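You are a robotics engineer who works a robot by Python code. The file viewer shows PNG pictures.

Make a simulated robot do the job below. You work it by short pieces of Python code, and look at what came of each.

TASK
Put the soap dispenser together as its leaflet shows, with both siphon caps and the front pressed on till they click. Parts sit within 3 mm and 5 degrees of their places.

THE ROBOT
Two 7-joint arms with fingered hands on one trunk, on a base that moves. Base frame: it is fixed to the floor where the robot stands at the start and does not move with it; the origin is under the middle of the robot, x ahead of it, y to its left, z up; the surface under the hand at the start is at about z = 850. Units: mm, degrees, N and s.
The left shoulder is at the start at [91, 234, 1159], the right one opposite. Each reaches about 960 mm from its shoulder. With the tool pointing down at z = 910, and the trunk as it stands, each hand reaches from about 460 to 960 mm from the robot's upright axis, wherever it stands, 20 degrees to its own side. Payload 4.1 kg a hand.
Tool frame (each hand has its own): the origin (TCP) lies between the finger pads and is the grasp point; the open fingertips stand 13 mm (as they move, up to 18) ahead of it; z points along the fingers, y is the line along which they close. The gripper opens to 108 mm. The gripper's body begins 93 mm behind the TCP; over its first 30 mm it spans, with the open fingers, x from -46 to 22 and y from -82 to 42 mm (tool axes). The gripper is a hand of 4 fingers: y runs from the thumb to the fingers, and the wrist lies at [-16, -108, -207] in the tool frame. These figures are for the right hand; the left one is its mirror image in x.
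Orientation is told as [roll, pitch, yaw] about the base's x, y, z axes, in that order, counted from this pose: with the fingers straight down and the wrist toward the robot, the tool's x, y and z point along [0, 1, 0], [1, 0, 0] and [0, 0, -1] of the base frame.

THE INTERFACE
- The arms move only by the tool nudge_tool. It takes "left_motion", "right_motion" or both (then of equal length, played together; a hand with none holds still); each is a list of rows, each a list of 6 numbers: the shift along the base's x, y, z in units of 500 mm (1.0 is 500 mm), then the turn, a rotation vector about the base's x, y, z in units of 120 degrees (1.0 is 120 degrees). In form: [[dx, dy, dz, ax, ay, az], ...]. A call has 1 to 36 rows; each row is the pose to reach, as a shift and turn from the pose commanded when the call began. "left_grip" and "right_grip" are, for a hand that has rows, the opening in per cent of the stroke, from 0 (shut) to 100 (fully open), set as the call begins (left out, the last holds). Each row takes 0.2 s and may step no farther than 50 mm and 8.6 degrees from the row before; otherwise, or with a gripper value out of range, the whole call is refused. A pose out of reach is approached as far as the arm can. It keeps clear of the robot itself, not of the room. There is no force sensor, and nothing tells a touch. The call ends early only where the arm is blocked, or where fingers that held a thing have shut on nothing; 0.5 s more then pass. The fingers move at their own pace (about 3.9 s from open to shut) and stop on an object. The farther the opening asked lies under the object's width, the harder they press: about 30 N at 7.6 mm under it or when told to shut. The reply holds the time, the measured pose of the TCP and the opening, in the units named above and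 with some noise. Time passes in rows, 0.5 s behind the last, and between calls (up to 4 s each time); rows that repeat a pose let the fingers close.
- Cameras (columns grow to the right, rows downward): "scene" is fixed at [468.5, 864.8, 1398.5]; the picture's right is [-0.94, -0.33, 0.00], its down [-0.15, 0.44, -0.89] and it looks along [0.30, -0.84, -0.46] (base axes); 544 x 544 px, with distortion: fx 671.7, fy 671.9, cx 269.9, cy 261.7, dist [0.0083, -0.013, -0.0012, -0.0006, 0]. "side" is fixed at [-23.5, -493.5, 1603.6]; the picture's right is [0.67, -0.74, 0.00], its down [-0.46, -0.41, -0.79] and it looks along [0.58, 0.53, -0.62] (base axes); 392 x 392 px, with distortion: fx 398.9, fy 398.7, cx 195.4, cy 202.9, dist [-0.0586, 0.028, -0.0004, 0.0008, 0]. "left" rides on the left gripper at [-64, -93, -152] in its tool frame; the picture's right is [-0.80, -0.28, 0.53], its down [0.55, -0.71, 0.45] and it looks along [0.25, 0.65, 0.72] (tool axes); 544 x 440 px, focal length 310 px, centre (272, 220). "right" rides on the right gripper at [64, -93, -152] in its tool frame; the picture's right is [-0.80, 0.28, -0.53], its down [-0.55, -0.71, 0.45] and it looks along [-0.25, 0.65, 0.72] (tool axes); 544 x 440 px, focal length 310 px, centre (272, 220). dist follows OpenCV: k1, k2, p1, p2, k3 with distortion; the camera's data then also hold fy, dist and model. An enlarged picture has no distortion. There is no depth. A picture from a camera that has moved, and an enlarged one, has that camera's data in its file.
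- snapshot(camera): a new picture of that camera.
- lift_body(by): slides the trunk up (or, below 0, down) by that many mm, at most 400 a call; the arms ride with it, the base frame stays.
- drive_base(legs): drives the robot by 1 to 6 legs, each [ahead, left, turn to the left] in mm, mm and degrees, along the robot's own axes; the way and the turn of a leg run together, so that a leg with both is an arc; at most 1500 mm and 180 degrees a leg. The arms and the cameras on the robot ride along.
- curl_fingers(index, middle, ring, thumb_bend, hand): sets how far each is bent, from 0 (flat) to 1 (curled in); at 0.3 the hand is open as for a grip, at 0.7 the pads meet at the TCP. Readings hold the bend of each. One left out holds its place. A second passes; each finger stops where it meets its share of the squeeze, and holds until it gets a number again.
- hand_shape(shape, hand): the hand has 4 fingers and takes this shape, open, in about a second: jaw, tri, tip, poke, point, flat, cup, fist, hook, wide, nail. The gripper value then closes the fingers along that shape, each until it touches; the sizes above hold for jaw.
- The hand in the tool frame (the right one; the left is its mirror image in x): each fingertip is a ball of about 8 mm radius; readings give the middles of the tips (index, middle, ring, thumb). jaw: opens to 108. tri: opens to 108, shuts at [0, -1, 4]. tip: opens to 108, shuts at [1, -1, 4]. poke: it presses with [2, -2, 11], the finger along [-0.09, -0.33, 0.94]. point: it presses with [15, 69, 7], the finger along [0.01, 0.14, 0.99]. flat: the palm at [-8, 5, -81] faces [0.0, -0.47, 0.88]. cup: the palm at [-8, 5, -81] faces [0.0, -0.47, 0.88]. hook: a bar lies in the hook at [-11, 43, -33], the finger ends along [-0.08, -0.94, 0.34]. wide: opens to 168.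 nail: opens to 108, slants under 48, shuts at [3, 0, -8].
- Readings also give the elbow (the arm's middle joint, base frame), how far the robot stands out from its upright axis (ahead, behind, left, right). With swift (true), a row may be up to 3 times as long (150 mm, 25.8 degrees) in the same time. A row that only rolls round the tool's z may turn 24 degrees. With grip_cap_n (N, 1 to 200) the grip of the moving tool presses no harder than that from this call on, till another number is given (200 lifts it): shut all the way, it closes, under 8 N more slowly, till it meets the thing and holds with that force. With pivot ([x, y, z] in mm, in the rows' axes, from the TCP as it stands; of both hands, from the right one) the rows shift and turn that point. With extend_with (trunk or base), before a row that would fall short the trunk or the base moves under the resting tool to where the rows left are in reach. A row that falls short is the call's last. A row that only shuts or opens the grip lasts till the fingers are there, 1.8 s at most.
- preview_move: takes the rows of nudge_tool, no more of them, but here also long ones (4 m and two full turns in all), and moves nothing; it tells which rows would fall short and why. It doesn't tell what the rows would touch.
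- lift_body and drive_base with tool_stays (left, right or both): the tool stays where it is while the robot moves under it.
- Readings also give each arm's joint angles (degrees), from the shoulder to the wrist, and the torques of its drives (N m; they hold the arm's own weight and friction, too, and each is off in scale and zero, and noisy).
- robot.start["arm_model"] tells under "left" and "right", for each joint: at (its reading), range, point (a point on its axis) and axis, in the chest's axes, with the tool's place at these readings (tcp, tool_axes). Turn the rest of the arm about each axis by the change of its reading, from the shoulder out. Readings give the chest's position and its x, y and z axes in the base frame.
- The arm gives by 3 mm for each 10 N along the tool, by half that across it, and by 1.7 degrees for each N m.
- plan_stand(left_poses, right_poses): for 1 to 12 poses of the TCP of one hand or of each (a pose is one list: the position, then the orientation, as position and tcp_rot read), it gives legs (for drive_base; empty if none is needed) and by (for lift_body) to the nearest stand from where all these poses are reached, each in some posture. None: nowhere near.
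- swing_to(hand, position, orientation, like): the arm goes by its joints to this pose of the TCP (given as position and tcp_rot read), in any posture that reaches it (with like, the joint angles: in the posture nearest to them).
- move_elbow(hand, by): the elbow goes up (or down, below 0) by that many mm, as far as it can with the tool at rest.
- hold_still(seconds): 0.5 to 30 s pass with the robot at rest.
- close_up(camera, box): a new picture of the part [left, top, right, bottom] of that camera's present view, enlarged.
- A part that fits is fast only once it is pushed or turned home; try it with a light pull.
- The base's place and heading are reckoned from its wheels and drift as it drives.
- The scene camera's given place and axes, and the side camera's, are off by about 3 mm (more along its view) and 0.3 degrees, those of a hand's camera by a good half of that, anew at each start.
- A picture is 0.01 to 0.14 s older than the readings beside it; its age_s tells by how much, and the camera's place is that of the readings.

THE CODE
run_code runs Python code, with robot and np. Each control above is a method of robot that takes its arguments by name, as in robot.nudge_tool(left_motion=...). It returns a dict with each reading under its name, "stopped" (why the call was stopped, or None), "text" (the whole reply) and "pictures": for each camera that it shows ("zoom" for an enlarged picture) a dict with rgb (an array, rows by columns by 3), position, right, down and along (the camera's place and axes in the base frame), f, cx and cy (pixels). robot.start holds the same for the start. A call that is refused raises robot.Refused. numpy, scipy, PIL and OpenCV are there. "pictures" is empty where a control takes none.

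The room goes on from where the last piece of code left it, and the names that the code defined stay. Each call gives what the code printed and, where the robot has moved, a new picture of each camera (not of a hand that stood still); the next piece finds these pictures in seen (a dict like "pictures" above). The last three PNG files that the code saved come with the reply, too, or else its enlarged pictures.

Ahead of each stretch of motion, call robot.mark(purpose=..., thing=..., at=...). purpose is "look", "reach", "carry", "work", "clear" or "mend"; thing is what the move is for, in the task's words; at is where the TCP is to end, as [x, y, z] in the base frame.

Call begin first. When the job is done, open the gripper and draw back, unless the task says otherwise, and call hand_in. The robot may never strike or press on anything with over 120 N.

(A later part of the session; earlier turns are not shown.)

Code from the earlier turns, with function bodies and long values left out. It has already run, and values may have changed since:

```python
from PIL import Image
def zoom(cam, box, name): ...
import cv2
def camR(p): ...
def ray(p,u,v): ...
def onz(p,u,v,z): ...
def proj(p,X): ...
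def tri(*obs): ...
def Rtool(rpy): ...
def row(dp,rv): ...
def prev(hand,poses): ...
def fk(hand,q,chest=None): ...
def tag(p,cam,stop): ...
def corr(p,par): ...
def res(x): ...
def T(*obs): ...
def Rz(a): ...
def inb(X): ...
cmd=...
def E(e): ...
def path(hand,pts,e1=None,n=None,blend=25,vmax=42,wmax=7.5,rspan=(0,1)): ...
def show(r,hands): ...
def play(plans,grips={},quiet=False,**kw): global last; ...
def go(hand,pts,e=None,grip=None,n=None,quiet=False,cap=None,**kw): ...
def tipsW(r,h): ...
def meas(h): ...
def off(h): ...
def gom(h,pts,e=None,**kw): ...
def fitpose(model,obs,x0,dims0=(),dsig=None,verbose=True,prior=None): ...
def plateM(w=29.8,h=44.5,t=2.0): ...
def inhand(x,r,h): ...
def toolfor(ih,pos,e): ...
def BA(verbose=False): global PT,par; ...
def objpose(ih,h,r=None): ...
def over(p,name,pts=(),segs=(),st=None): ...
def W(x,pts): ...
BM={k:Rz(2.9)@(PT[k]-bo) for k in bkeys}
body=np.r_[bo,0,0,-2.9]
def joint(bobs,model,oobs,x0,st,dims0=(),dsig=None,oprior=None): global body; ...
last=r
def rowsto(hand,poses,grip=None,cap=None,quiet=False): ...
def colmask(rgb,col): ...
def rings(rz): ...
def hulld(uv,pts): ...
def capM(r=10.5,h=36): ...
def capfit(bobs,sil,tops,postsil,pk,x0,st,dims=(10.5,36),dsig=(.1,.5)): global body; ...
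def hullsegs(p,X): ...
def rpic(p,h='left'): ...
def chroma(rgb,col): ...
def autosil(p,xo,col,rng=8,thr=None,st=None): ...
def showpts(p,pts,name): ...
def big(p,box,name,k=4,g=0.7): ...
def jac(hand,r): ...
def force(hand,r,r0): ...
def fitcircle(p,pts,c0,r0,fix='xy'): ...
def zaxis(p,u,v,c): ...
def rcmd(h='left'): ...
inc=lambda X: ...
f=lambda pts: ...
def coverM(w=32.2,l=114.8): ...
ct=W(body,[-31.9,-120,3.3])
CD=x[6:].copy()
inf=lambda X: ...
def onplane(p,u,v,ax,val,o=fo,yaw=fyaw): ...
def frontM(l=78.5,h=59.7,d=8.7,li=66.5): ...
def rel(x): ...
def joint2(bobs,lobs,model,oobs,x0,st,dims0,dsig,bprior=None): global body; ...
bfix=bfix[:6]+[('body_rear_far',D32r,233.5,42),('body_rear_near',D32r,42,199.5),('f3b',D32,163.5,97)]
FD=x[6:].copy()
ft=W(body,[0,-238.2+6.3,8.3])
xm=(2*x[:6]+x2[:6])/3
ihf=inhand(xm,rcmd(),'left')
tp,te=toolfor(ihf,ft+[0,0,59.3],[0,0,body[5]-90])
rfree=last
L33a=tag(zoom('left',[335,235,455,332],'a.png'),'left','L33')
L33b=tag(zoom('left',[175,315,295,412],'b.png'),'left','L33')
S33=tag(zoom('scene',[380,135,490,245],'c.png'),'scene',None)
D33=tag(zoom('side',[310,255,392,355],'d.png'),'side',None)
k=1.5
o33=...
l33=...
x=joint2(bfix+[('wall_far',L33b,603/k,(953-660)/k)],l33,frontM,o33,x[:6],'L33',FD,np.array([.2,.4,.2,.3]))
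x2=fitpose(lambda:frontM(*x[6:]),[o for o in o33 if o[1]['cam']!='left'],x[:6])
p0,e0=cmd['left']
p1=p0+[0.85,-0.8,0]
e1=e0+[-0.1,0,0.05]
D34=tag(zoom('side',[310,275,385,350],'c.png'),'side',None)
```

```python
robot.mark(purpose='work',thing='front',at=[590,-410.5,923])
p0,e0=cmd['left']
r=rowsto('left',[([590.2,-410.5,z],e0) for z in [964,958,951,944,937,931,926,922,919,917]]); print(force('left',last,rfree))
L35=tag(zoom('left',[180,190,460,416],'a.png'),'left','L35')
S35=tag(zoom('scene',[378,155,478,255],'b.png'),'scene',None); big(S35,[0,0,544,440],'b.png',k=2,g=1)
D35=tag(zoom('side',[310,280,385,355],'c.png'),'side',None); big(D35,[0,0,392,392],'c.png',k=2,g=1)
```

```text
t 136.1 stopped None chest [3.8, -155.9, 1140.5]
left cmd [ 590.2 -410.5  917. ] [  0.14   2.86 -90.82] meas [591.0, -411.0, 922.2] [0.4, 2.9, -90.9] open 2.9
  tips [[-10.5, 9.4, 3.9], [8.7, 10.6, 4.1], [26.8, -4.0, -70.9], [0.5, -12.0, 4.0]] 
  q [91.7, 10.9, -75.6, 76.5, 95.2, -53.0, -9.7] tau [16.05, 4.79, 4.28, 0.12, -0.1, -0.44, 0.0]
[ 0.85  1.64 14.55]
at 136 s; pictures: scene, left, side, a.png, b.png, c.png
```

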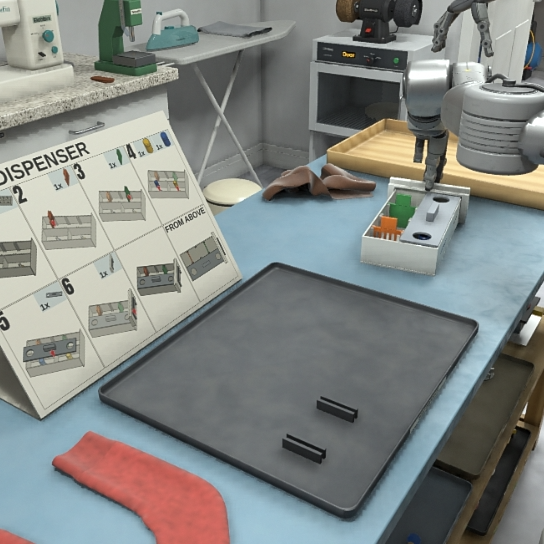

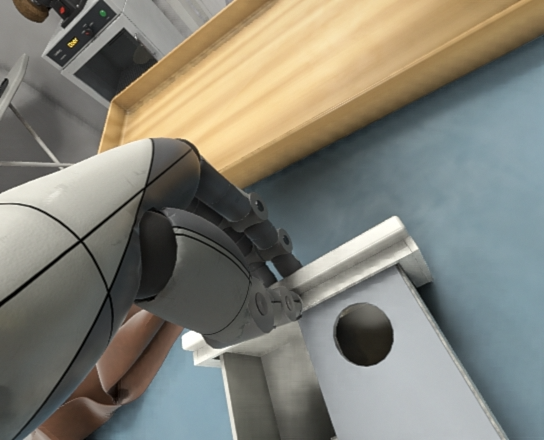

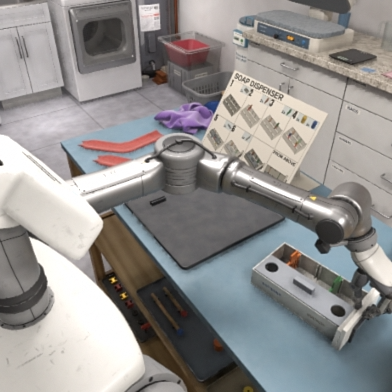

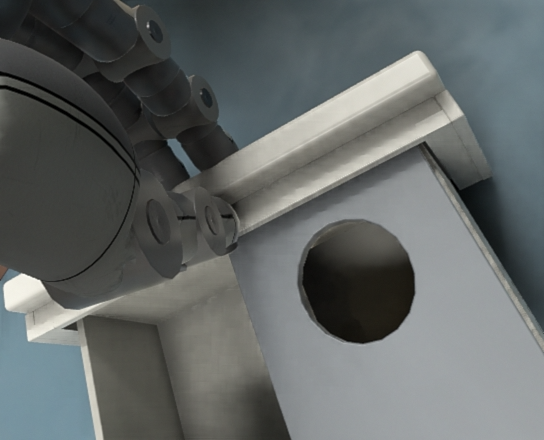

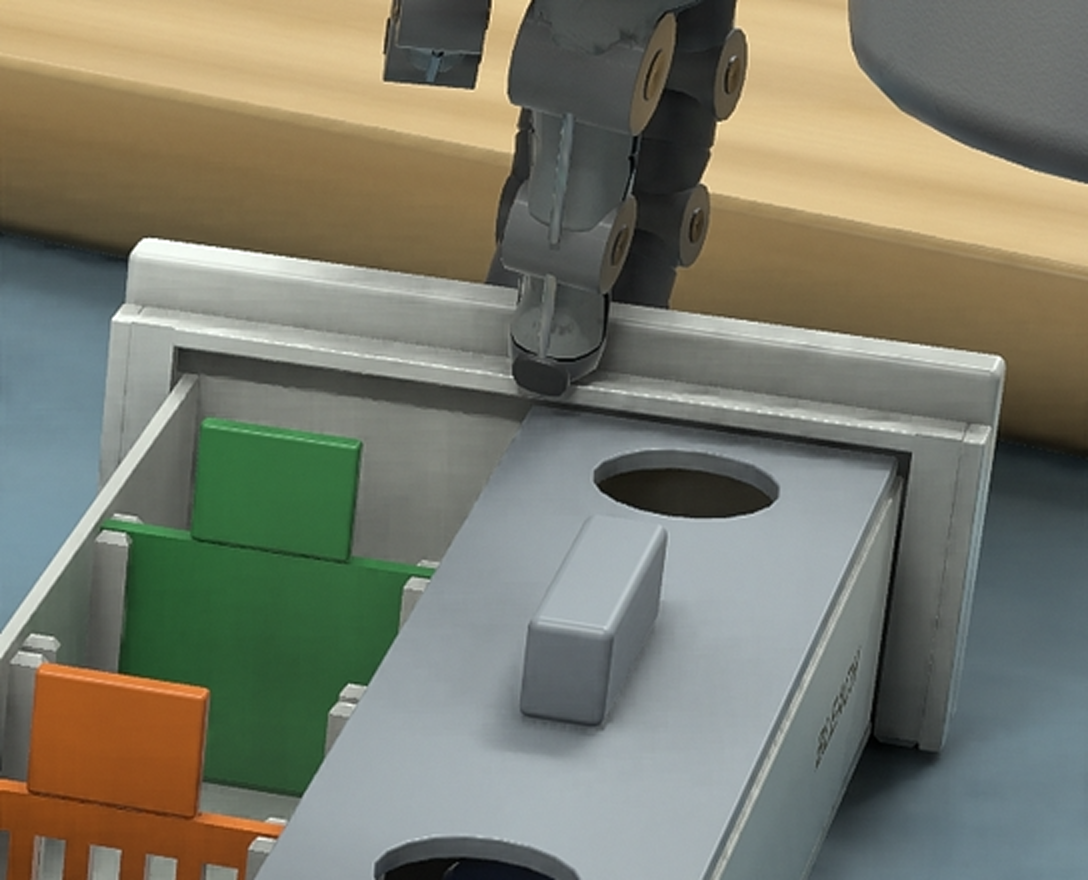

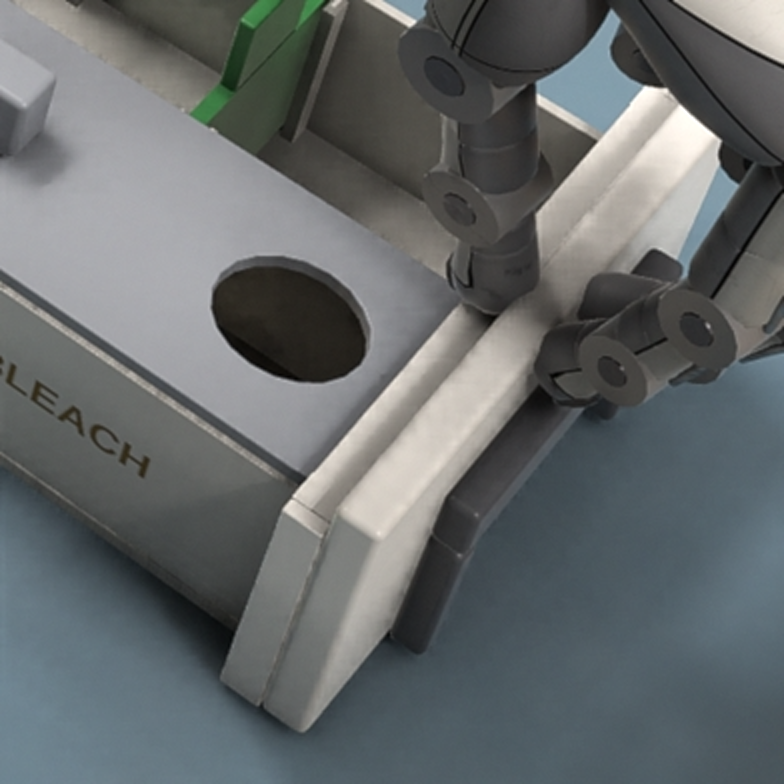

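```python
o35=[('a',S35,55.5,158.5),('b',S35,492,221),('b_back',S35,495.5,213),('b_foot',S35,470,376),('b',D35,141,255),('b_back',D35,161,267.5),('b_foot',D35,109.5,339),('b_fb',D35,129.5,353.5)]
x=fitpose(lambda:frontM(*FD),o35,np.r_[ft,0,0,-93.5]); print(x[:3]-ft)
r=go('left',[590.2,-410.5,912.5],n=3); print('F',force('left',last,rfree))
Sa=tag(zoom('scene',[378,155,478,255],'b.png'),'scene',None)
Da=tag(zoom('side',[310,280,385,355],'c.png'),'side',None)
r=go('left',[590.2,-410.5,927],n=5); print('F',force('left',last,rfree))
Lb=tag(zoom('left',[180,190,460,416],'a.png'),'left','L35')
Sb=tag(zoom('scene',[378,155,478,255],'b.png'),'scene',None)
Db=tag(zoom('side',[310,280,385,355],'c.png'),'side',None)
for a,n in [((L35,Lb),'a.png'),((S35,Sa,Sb),'b.png'),((D35,Da,Db),'c.png')]: Image.fromarray(np.hstack([q['rgb'] for q in a])).save(n)
```

```text
fit [ 593.44 -396.41  910.6     0.25   -0.09  -93.27] rms 0.47
[ 0.28 -0.33  1.24]
t 137.2 stopped None chest [1.6, -154.9, 1141.3]
left cmd [ 590.2 -410.5  912.5] [  0.14   2.86 -90.82] meas [591.3, -409.7, 922.2] [0.6, 2.8, -90.8] open 3.5
  tips [[-10.5, 9.4, 3.9], [8.7, 10.6, 4.1], [26.8, -4.0, -70.9], [0.5, -12.0, 4.0]] 
  q [91.6, 10.8, -75.6, 76.3, 95.1, -53.0, -9.8] tau [13.04, 3.26, 0.76, 0.14, 0.52, -1.45, -0.01]
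F [ 2.49  0.2  21.36]
t 138.7 stopped None chest [4.6, -156.1, 1140.7]
left cmd [ 590.2 -410.5  927. ] [  0.14   2.86 -90.82] meas [591.4, -410.3, 926.1] [0.4, 3.0, -90.9] open 3.5
  tips [[-10.5, 9.4, 3.9], [8.7, 10.6, 4.1], [26.8, -4.0, -70.9], [0.5, -12.0, 4.0]] 
  q [91.8, 11.1, -75.2, 77.0, 95.3, -53.6, -9.4] tau [24.01, 7.88, 10.66, -0.2, -0.92, 1.06, 0.11]
F [-0.13  1.6  -0.89]
at 139 s; pictures: scene, left, side, a.png, b.png, c.png
```

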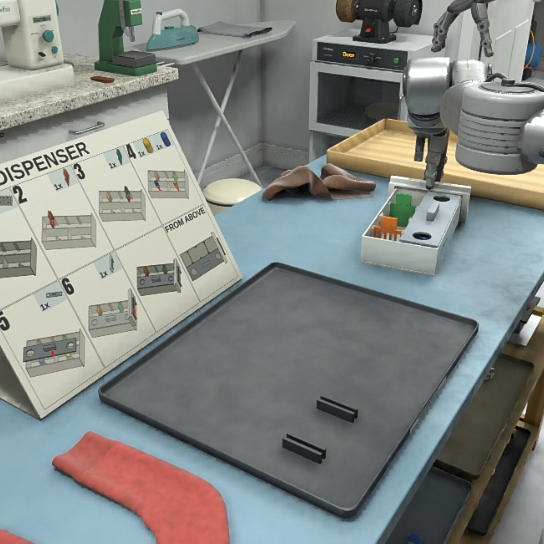

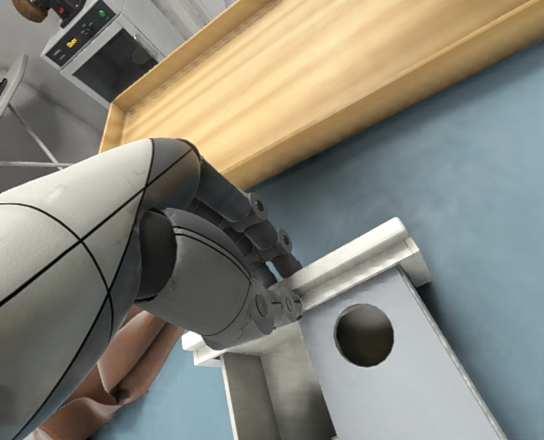

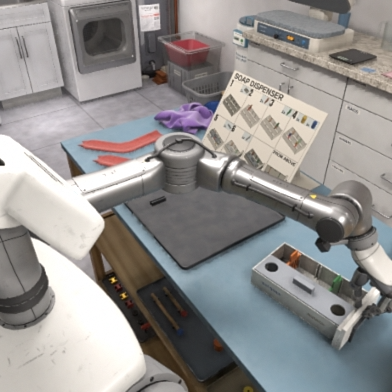

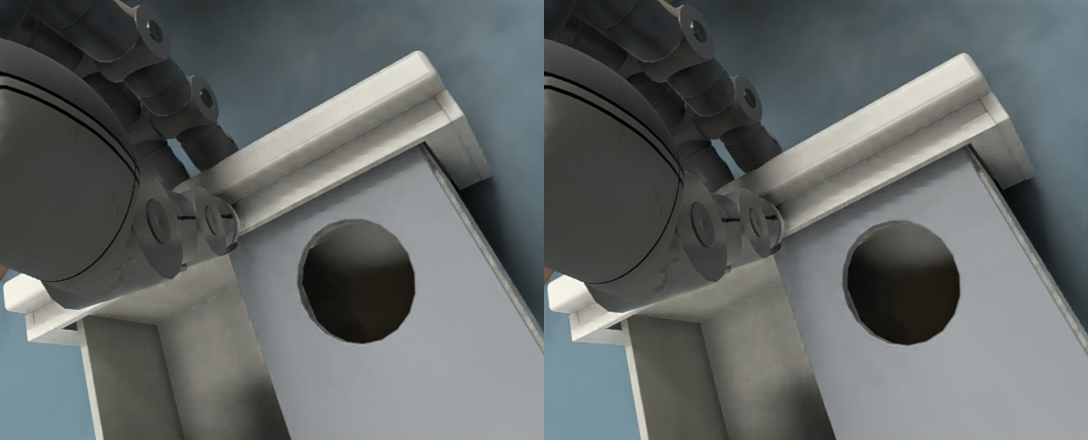

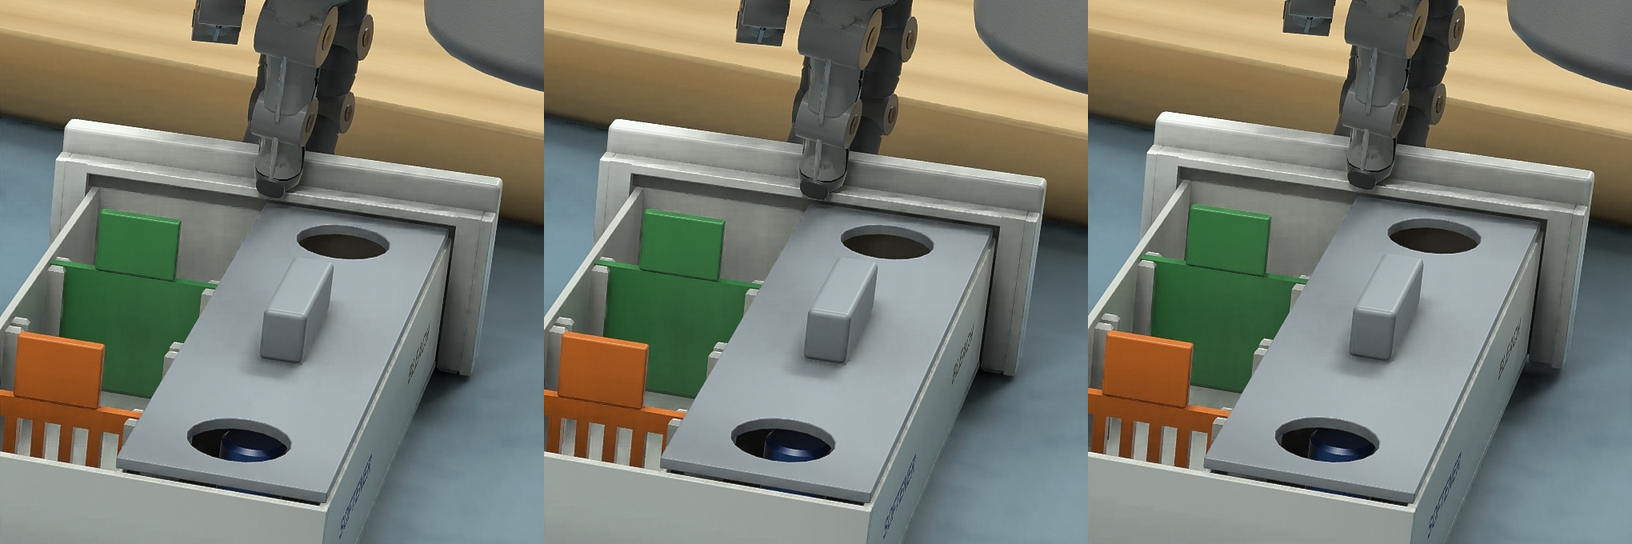

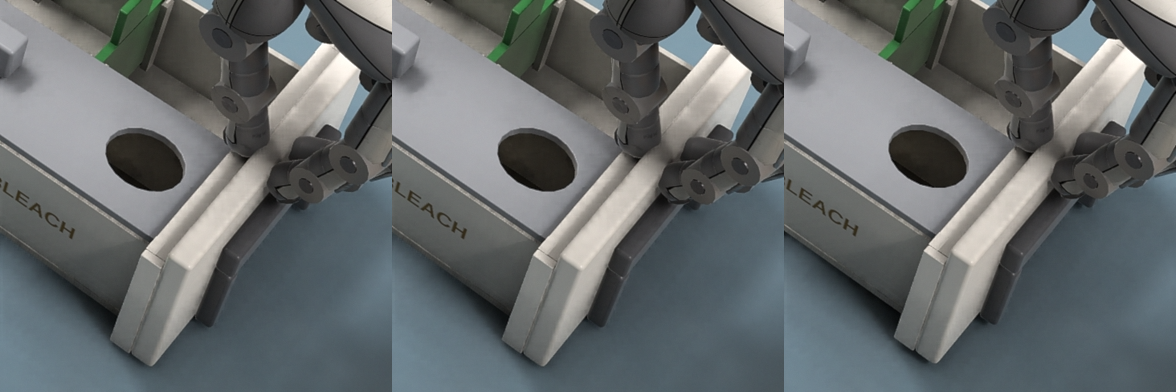

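```python
r=go('left',[590.2,-410.5,923],n=2,quiet=True)
robot.mark(purpose='clear',thing='front',at=[590,-380,1070])
r=go('left',[590.2,-410.5,924.5],grip=30,n=4)
if last['left_opening']>14:
    r=go('left',[[590.2,-410.5,1000],[590,-380,1070]],[0,0,-85],grip=60,blend=14,rspan=(0.3,1))
Sz=tag(zoom('scene',[355,165,475,285],'b.png'),'scene',None); big(Sz,[0,0,544,544],'b.png',k=2,g=1)
Dza=tag(zoom('side',[245,235,311,301],'c.png'),'side',None)
Dzb=tag(zoom('side',[310,275,385,355],'c.png'),'side',None)
Image.fromarray(cv2.resize(np.hstack([Dza['rgb'],Dzb['rgb']]),None,fx=2,fy=2,interpolation=cv2.INTER_CUBIC)).save('c.png')
```

```text
t 141.5 stopped None chest [4.2, -156.0, 1140.8]
left cmd [ 590.2 -410.5  924.5] [  0.14   2.86 -90.82] meas [590.8, -410.8, 923.1] [0.4, 3.0, -90.9] open 29.9
  tips [[-9.3, 22.7, 4.3], [9.5, 22.9, 4.7], [25.8, -8.1, -60.2], [1.1, -23.0, 3.3]] 
  q [91.6, 11.0, -75.2, 76.9, 95.1, -53.5, -9.4] tau [23.57, 8.2, 9.41, -1.02, -0.79, 0.68, 0.03]
t 143.0 stopped None chest [4.2, -155.9, 1140.8]
left cmd [ 590. -380. 1070.] [  0.   0. -85.] meas [587.4, -380.3, 1068.8] [0.0, -0.1, -85.1] open 58.7
  tips [[-8.7, 37.6, 5.7], [9.7, 39.1, 3.3], [25.8, -8.1, -60.2], [3.6, -38.2, 3.5]] 
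  q [100.4, 20.8, -68.5, 84.5, 100.3, -58.4, 0.0] tau [22.34, 8.91, 10.29, -1.43, -0.78, 0.66, 0.09]
at 143 s; pictures: scene, left, side, b.png, c.png
```

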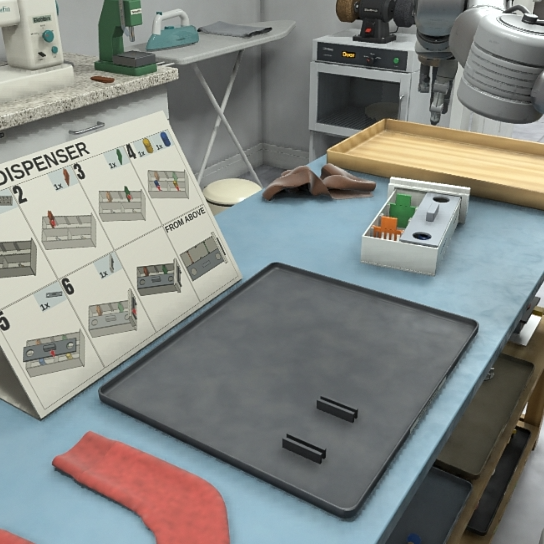

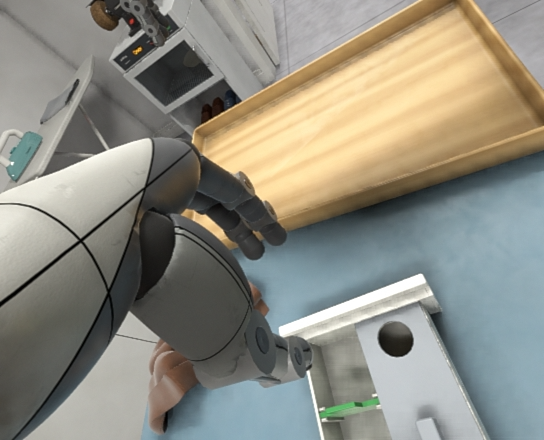

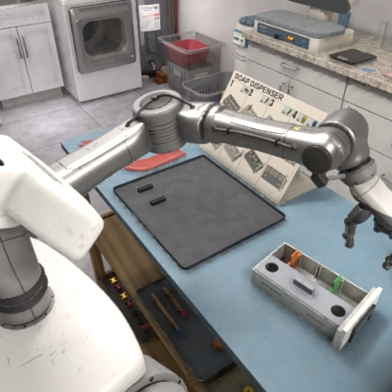

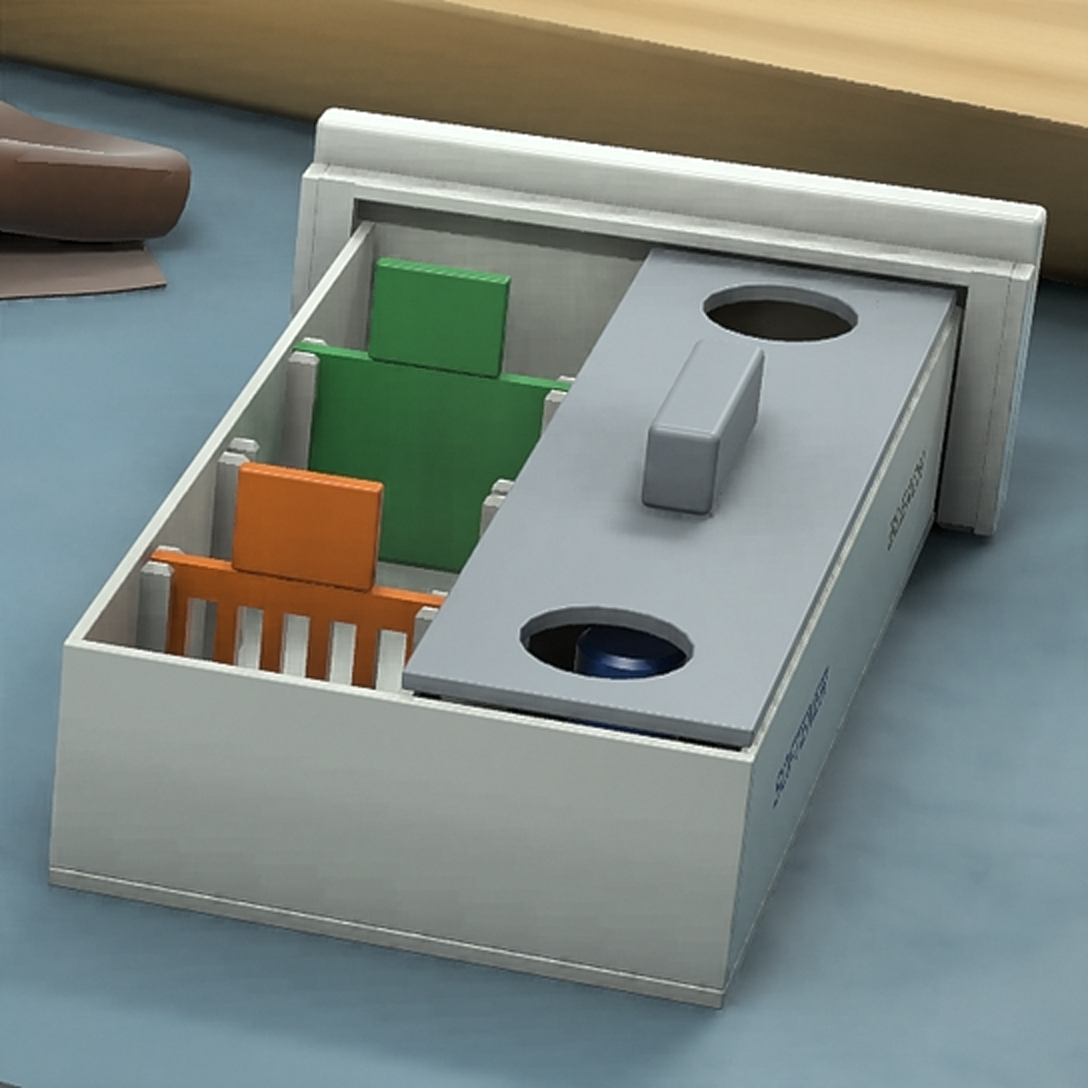

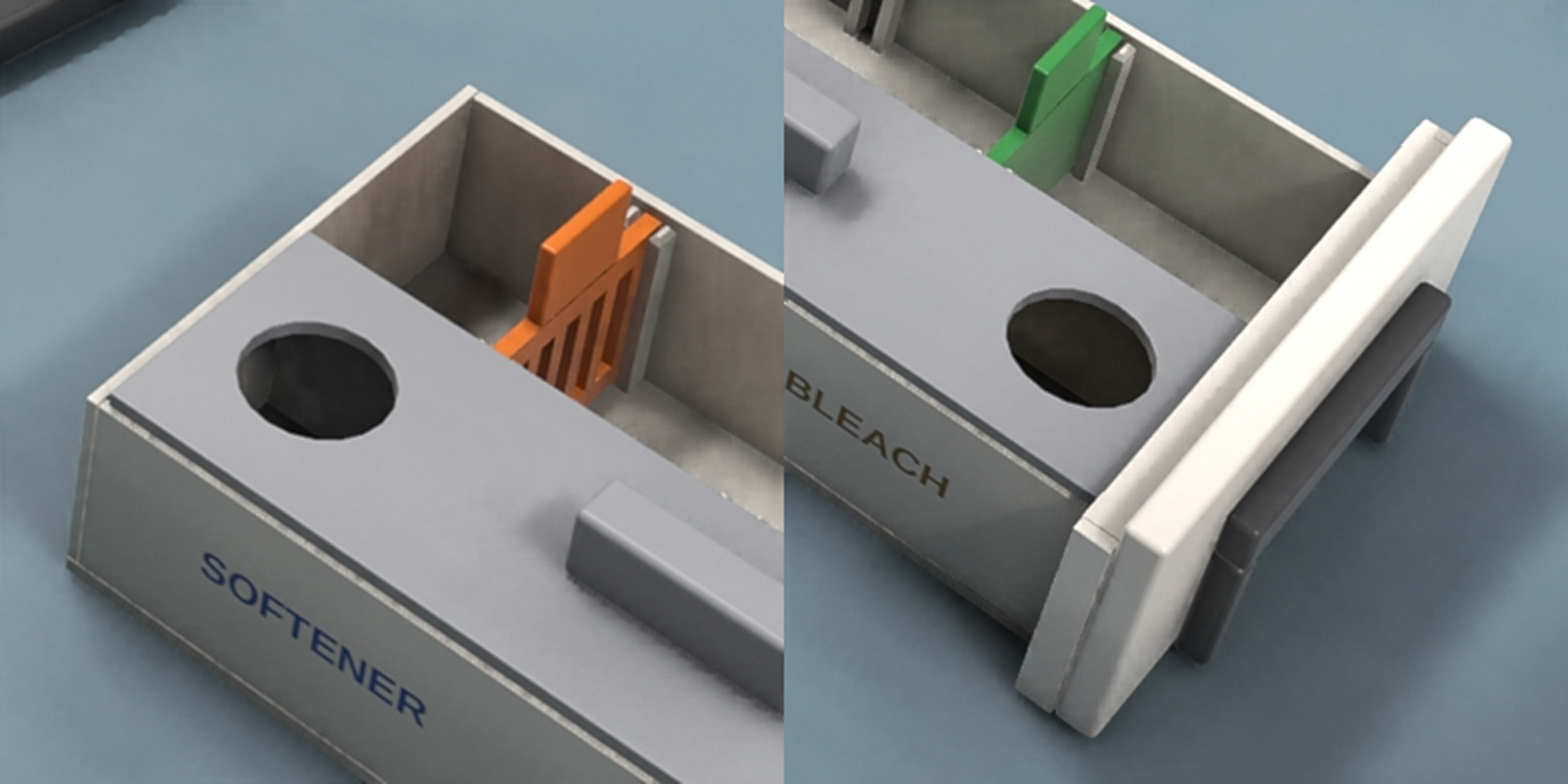

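```python
_=joint([('body_rear_far',Sz,31.5,322),('body_rear_near',Sz,376,380),('body_bot',Sz,360,504),('body_rear_far',Dza,234.5,42),('body_rear_near',Dza,43,200),('f3b',Dzb,171,25.5),('f3a',Sz,151,177),('f1a',Sz,78,283)],None,[],np.zeros(6),'X')
B=lambda X:Rz(-body[5])@(X-body[:3])
x=fitpose(lambda:coverM(*CD),[(1,Sz,201.5,337),(2,Sz,376,364),(3,Sz,477,145.5),(4,Sz,325,124.5),(1,Dza,155,115),(2,Dza,54,196)],np.r_[ct,0,0,-3.5]); print('cover',B(x[:3])-[-31.9,-120,3.3],x[3:6]-body[3:])
x=fitpose(lambda:frontM(*FD),[('a',Sz,151,88),('b',Sz,515.5,140),('b_foot',Sz,496.5,269),('b',Dzb,144.5,262),('b_back',Dzb,163,274),('b_foot',Dzb,114.5,343),('a',Dzb,321.5,59.5)],np.r_[ft,0,0,-93.5]); print('front',B(x[:3])-[0,-231.9,8.3],x[3:6]-body[3:]+[0,0,90])
print('orange tab',B((T((Sz,121.5,232),(Dza,311,91))[0]+T((Sz,190,241.5),(Dza,274.5,124))[0])/2),'slot',np.mean([BM[k] for k in ['f1a','f1b','n1a','n1b']],0))
print('green tab',B((T((Sz,189.5,129.5),(Dzb,157,4))[0]+T((Sz,253.5,138),(Dzb,129,35.5))[0])/2),'slot',np.mean([BM[k] for k in ['f3a','f3b','n3a','n3b']],0))
```

```text
body [ 607.44 -165.26  901.06    0.      0.     -3.41] stop [0. 0. 0. 0. 0. 0.] 
obj [0. 0. 0. 0. 0. 0.] rms 0.3811733577213071
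fit [ 569.05 -282.43  904.52    0.23    0.31   -3.38] rms 0.83
cover [0.54 0.75 0.16] [0.23 0.31 0.03]
fit [ 593.58 -397.09  910.41   -0.12   -0.12  -93.96] rms 1.05
front [-0.06 -0.34  1.05] [-0.12 -0.12 -0.55]
orange tab [ 31.07 -50.03  20.26] slot [ 32.04 -49.87  -2.78]
green tab [  32.02 -165.14   19.72] slot [  31.88 -165.34   -2.76]
at 143 s; pictures: none, as the robot has not moved
```

Request:
hand_in()

```text
Handed in.
```

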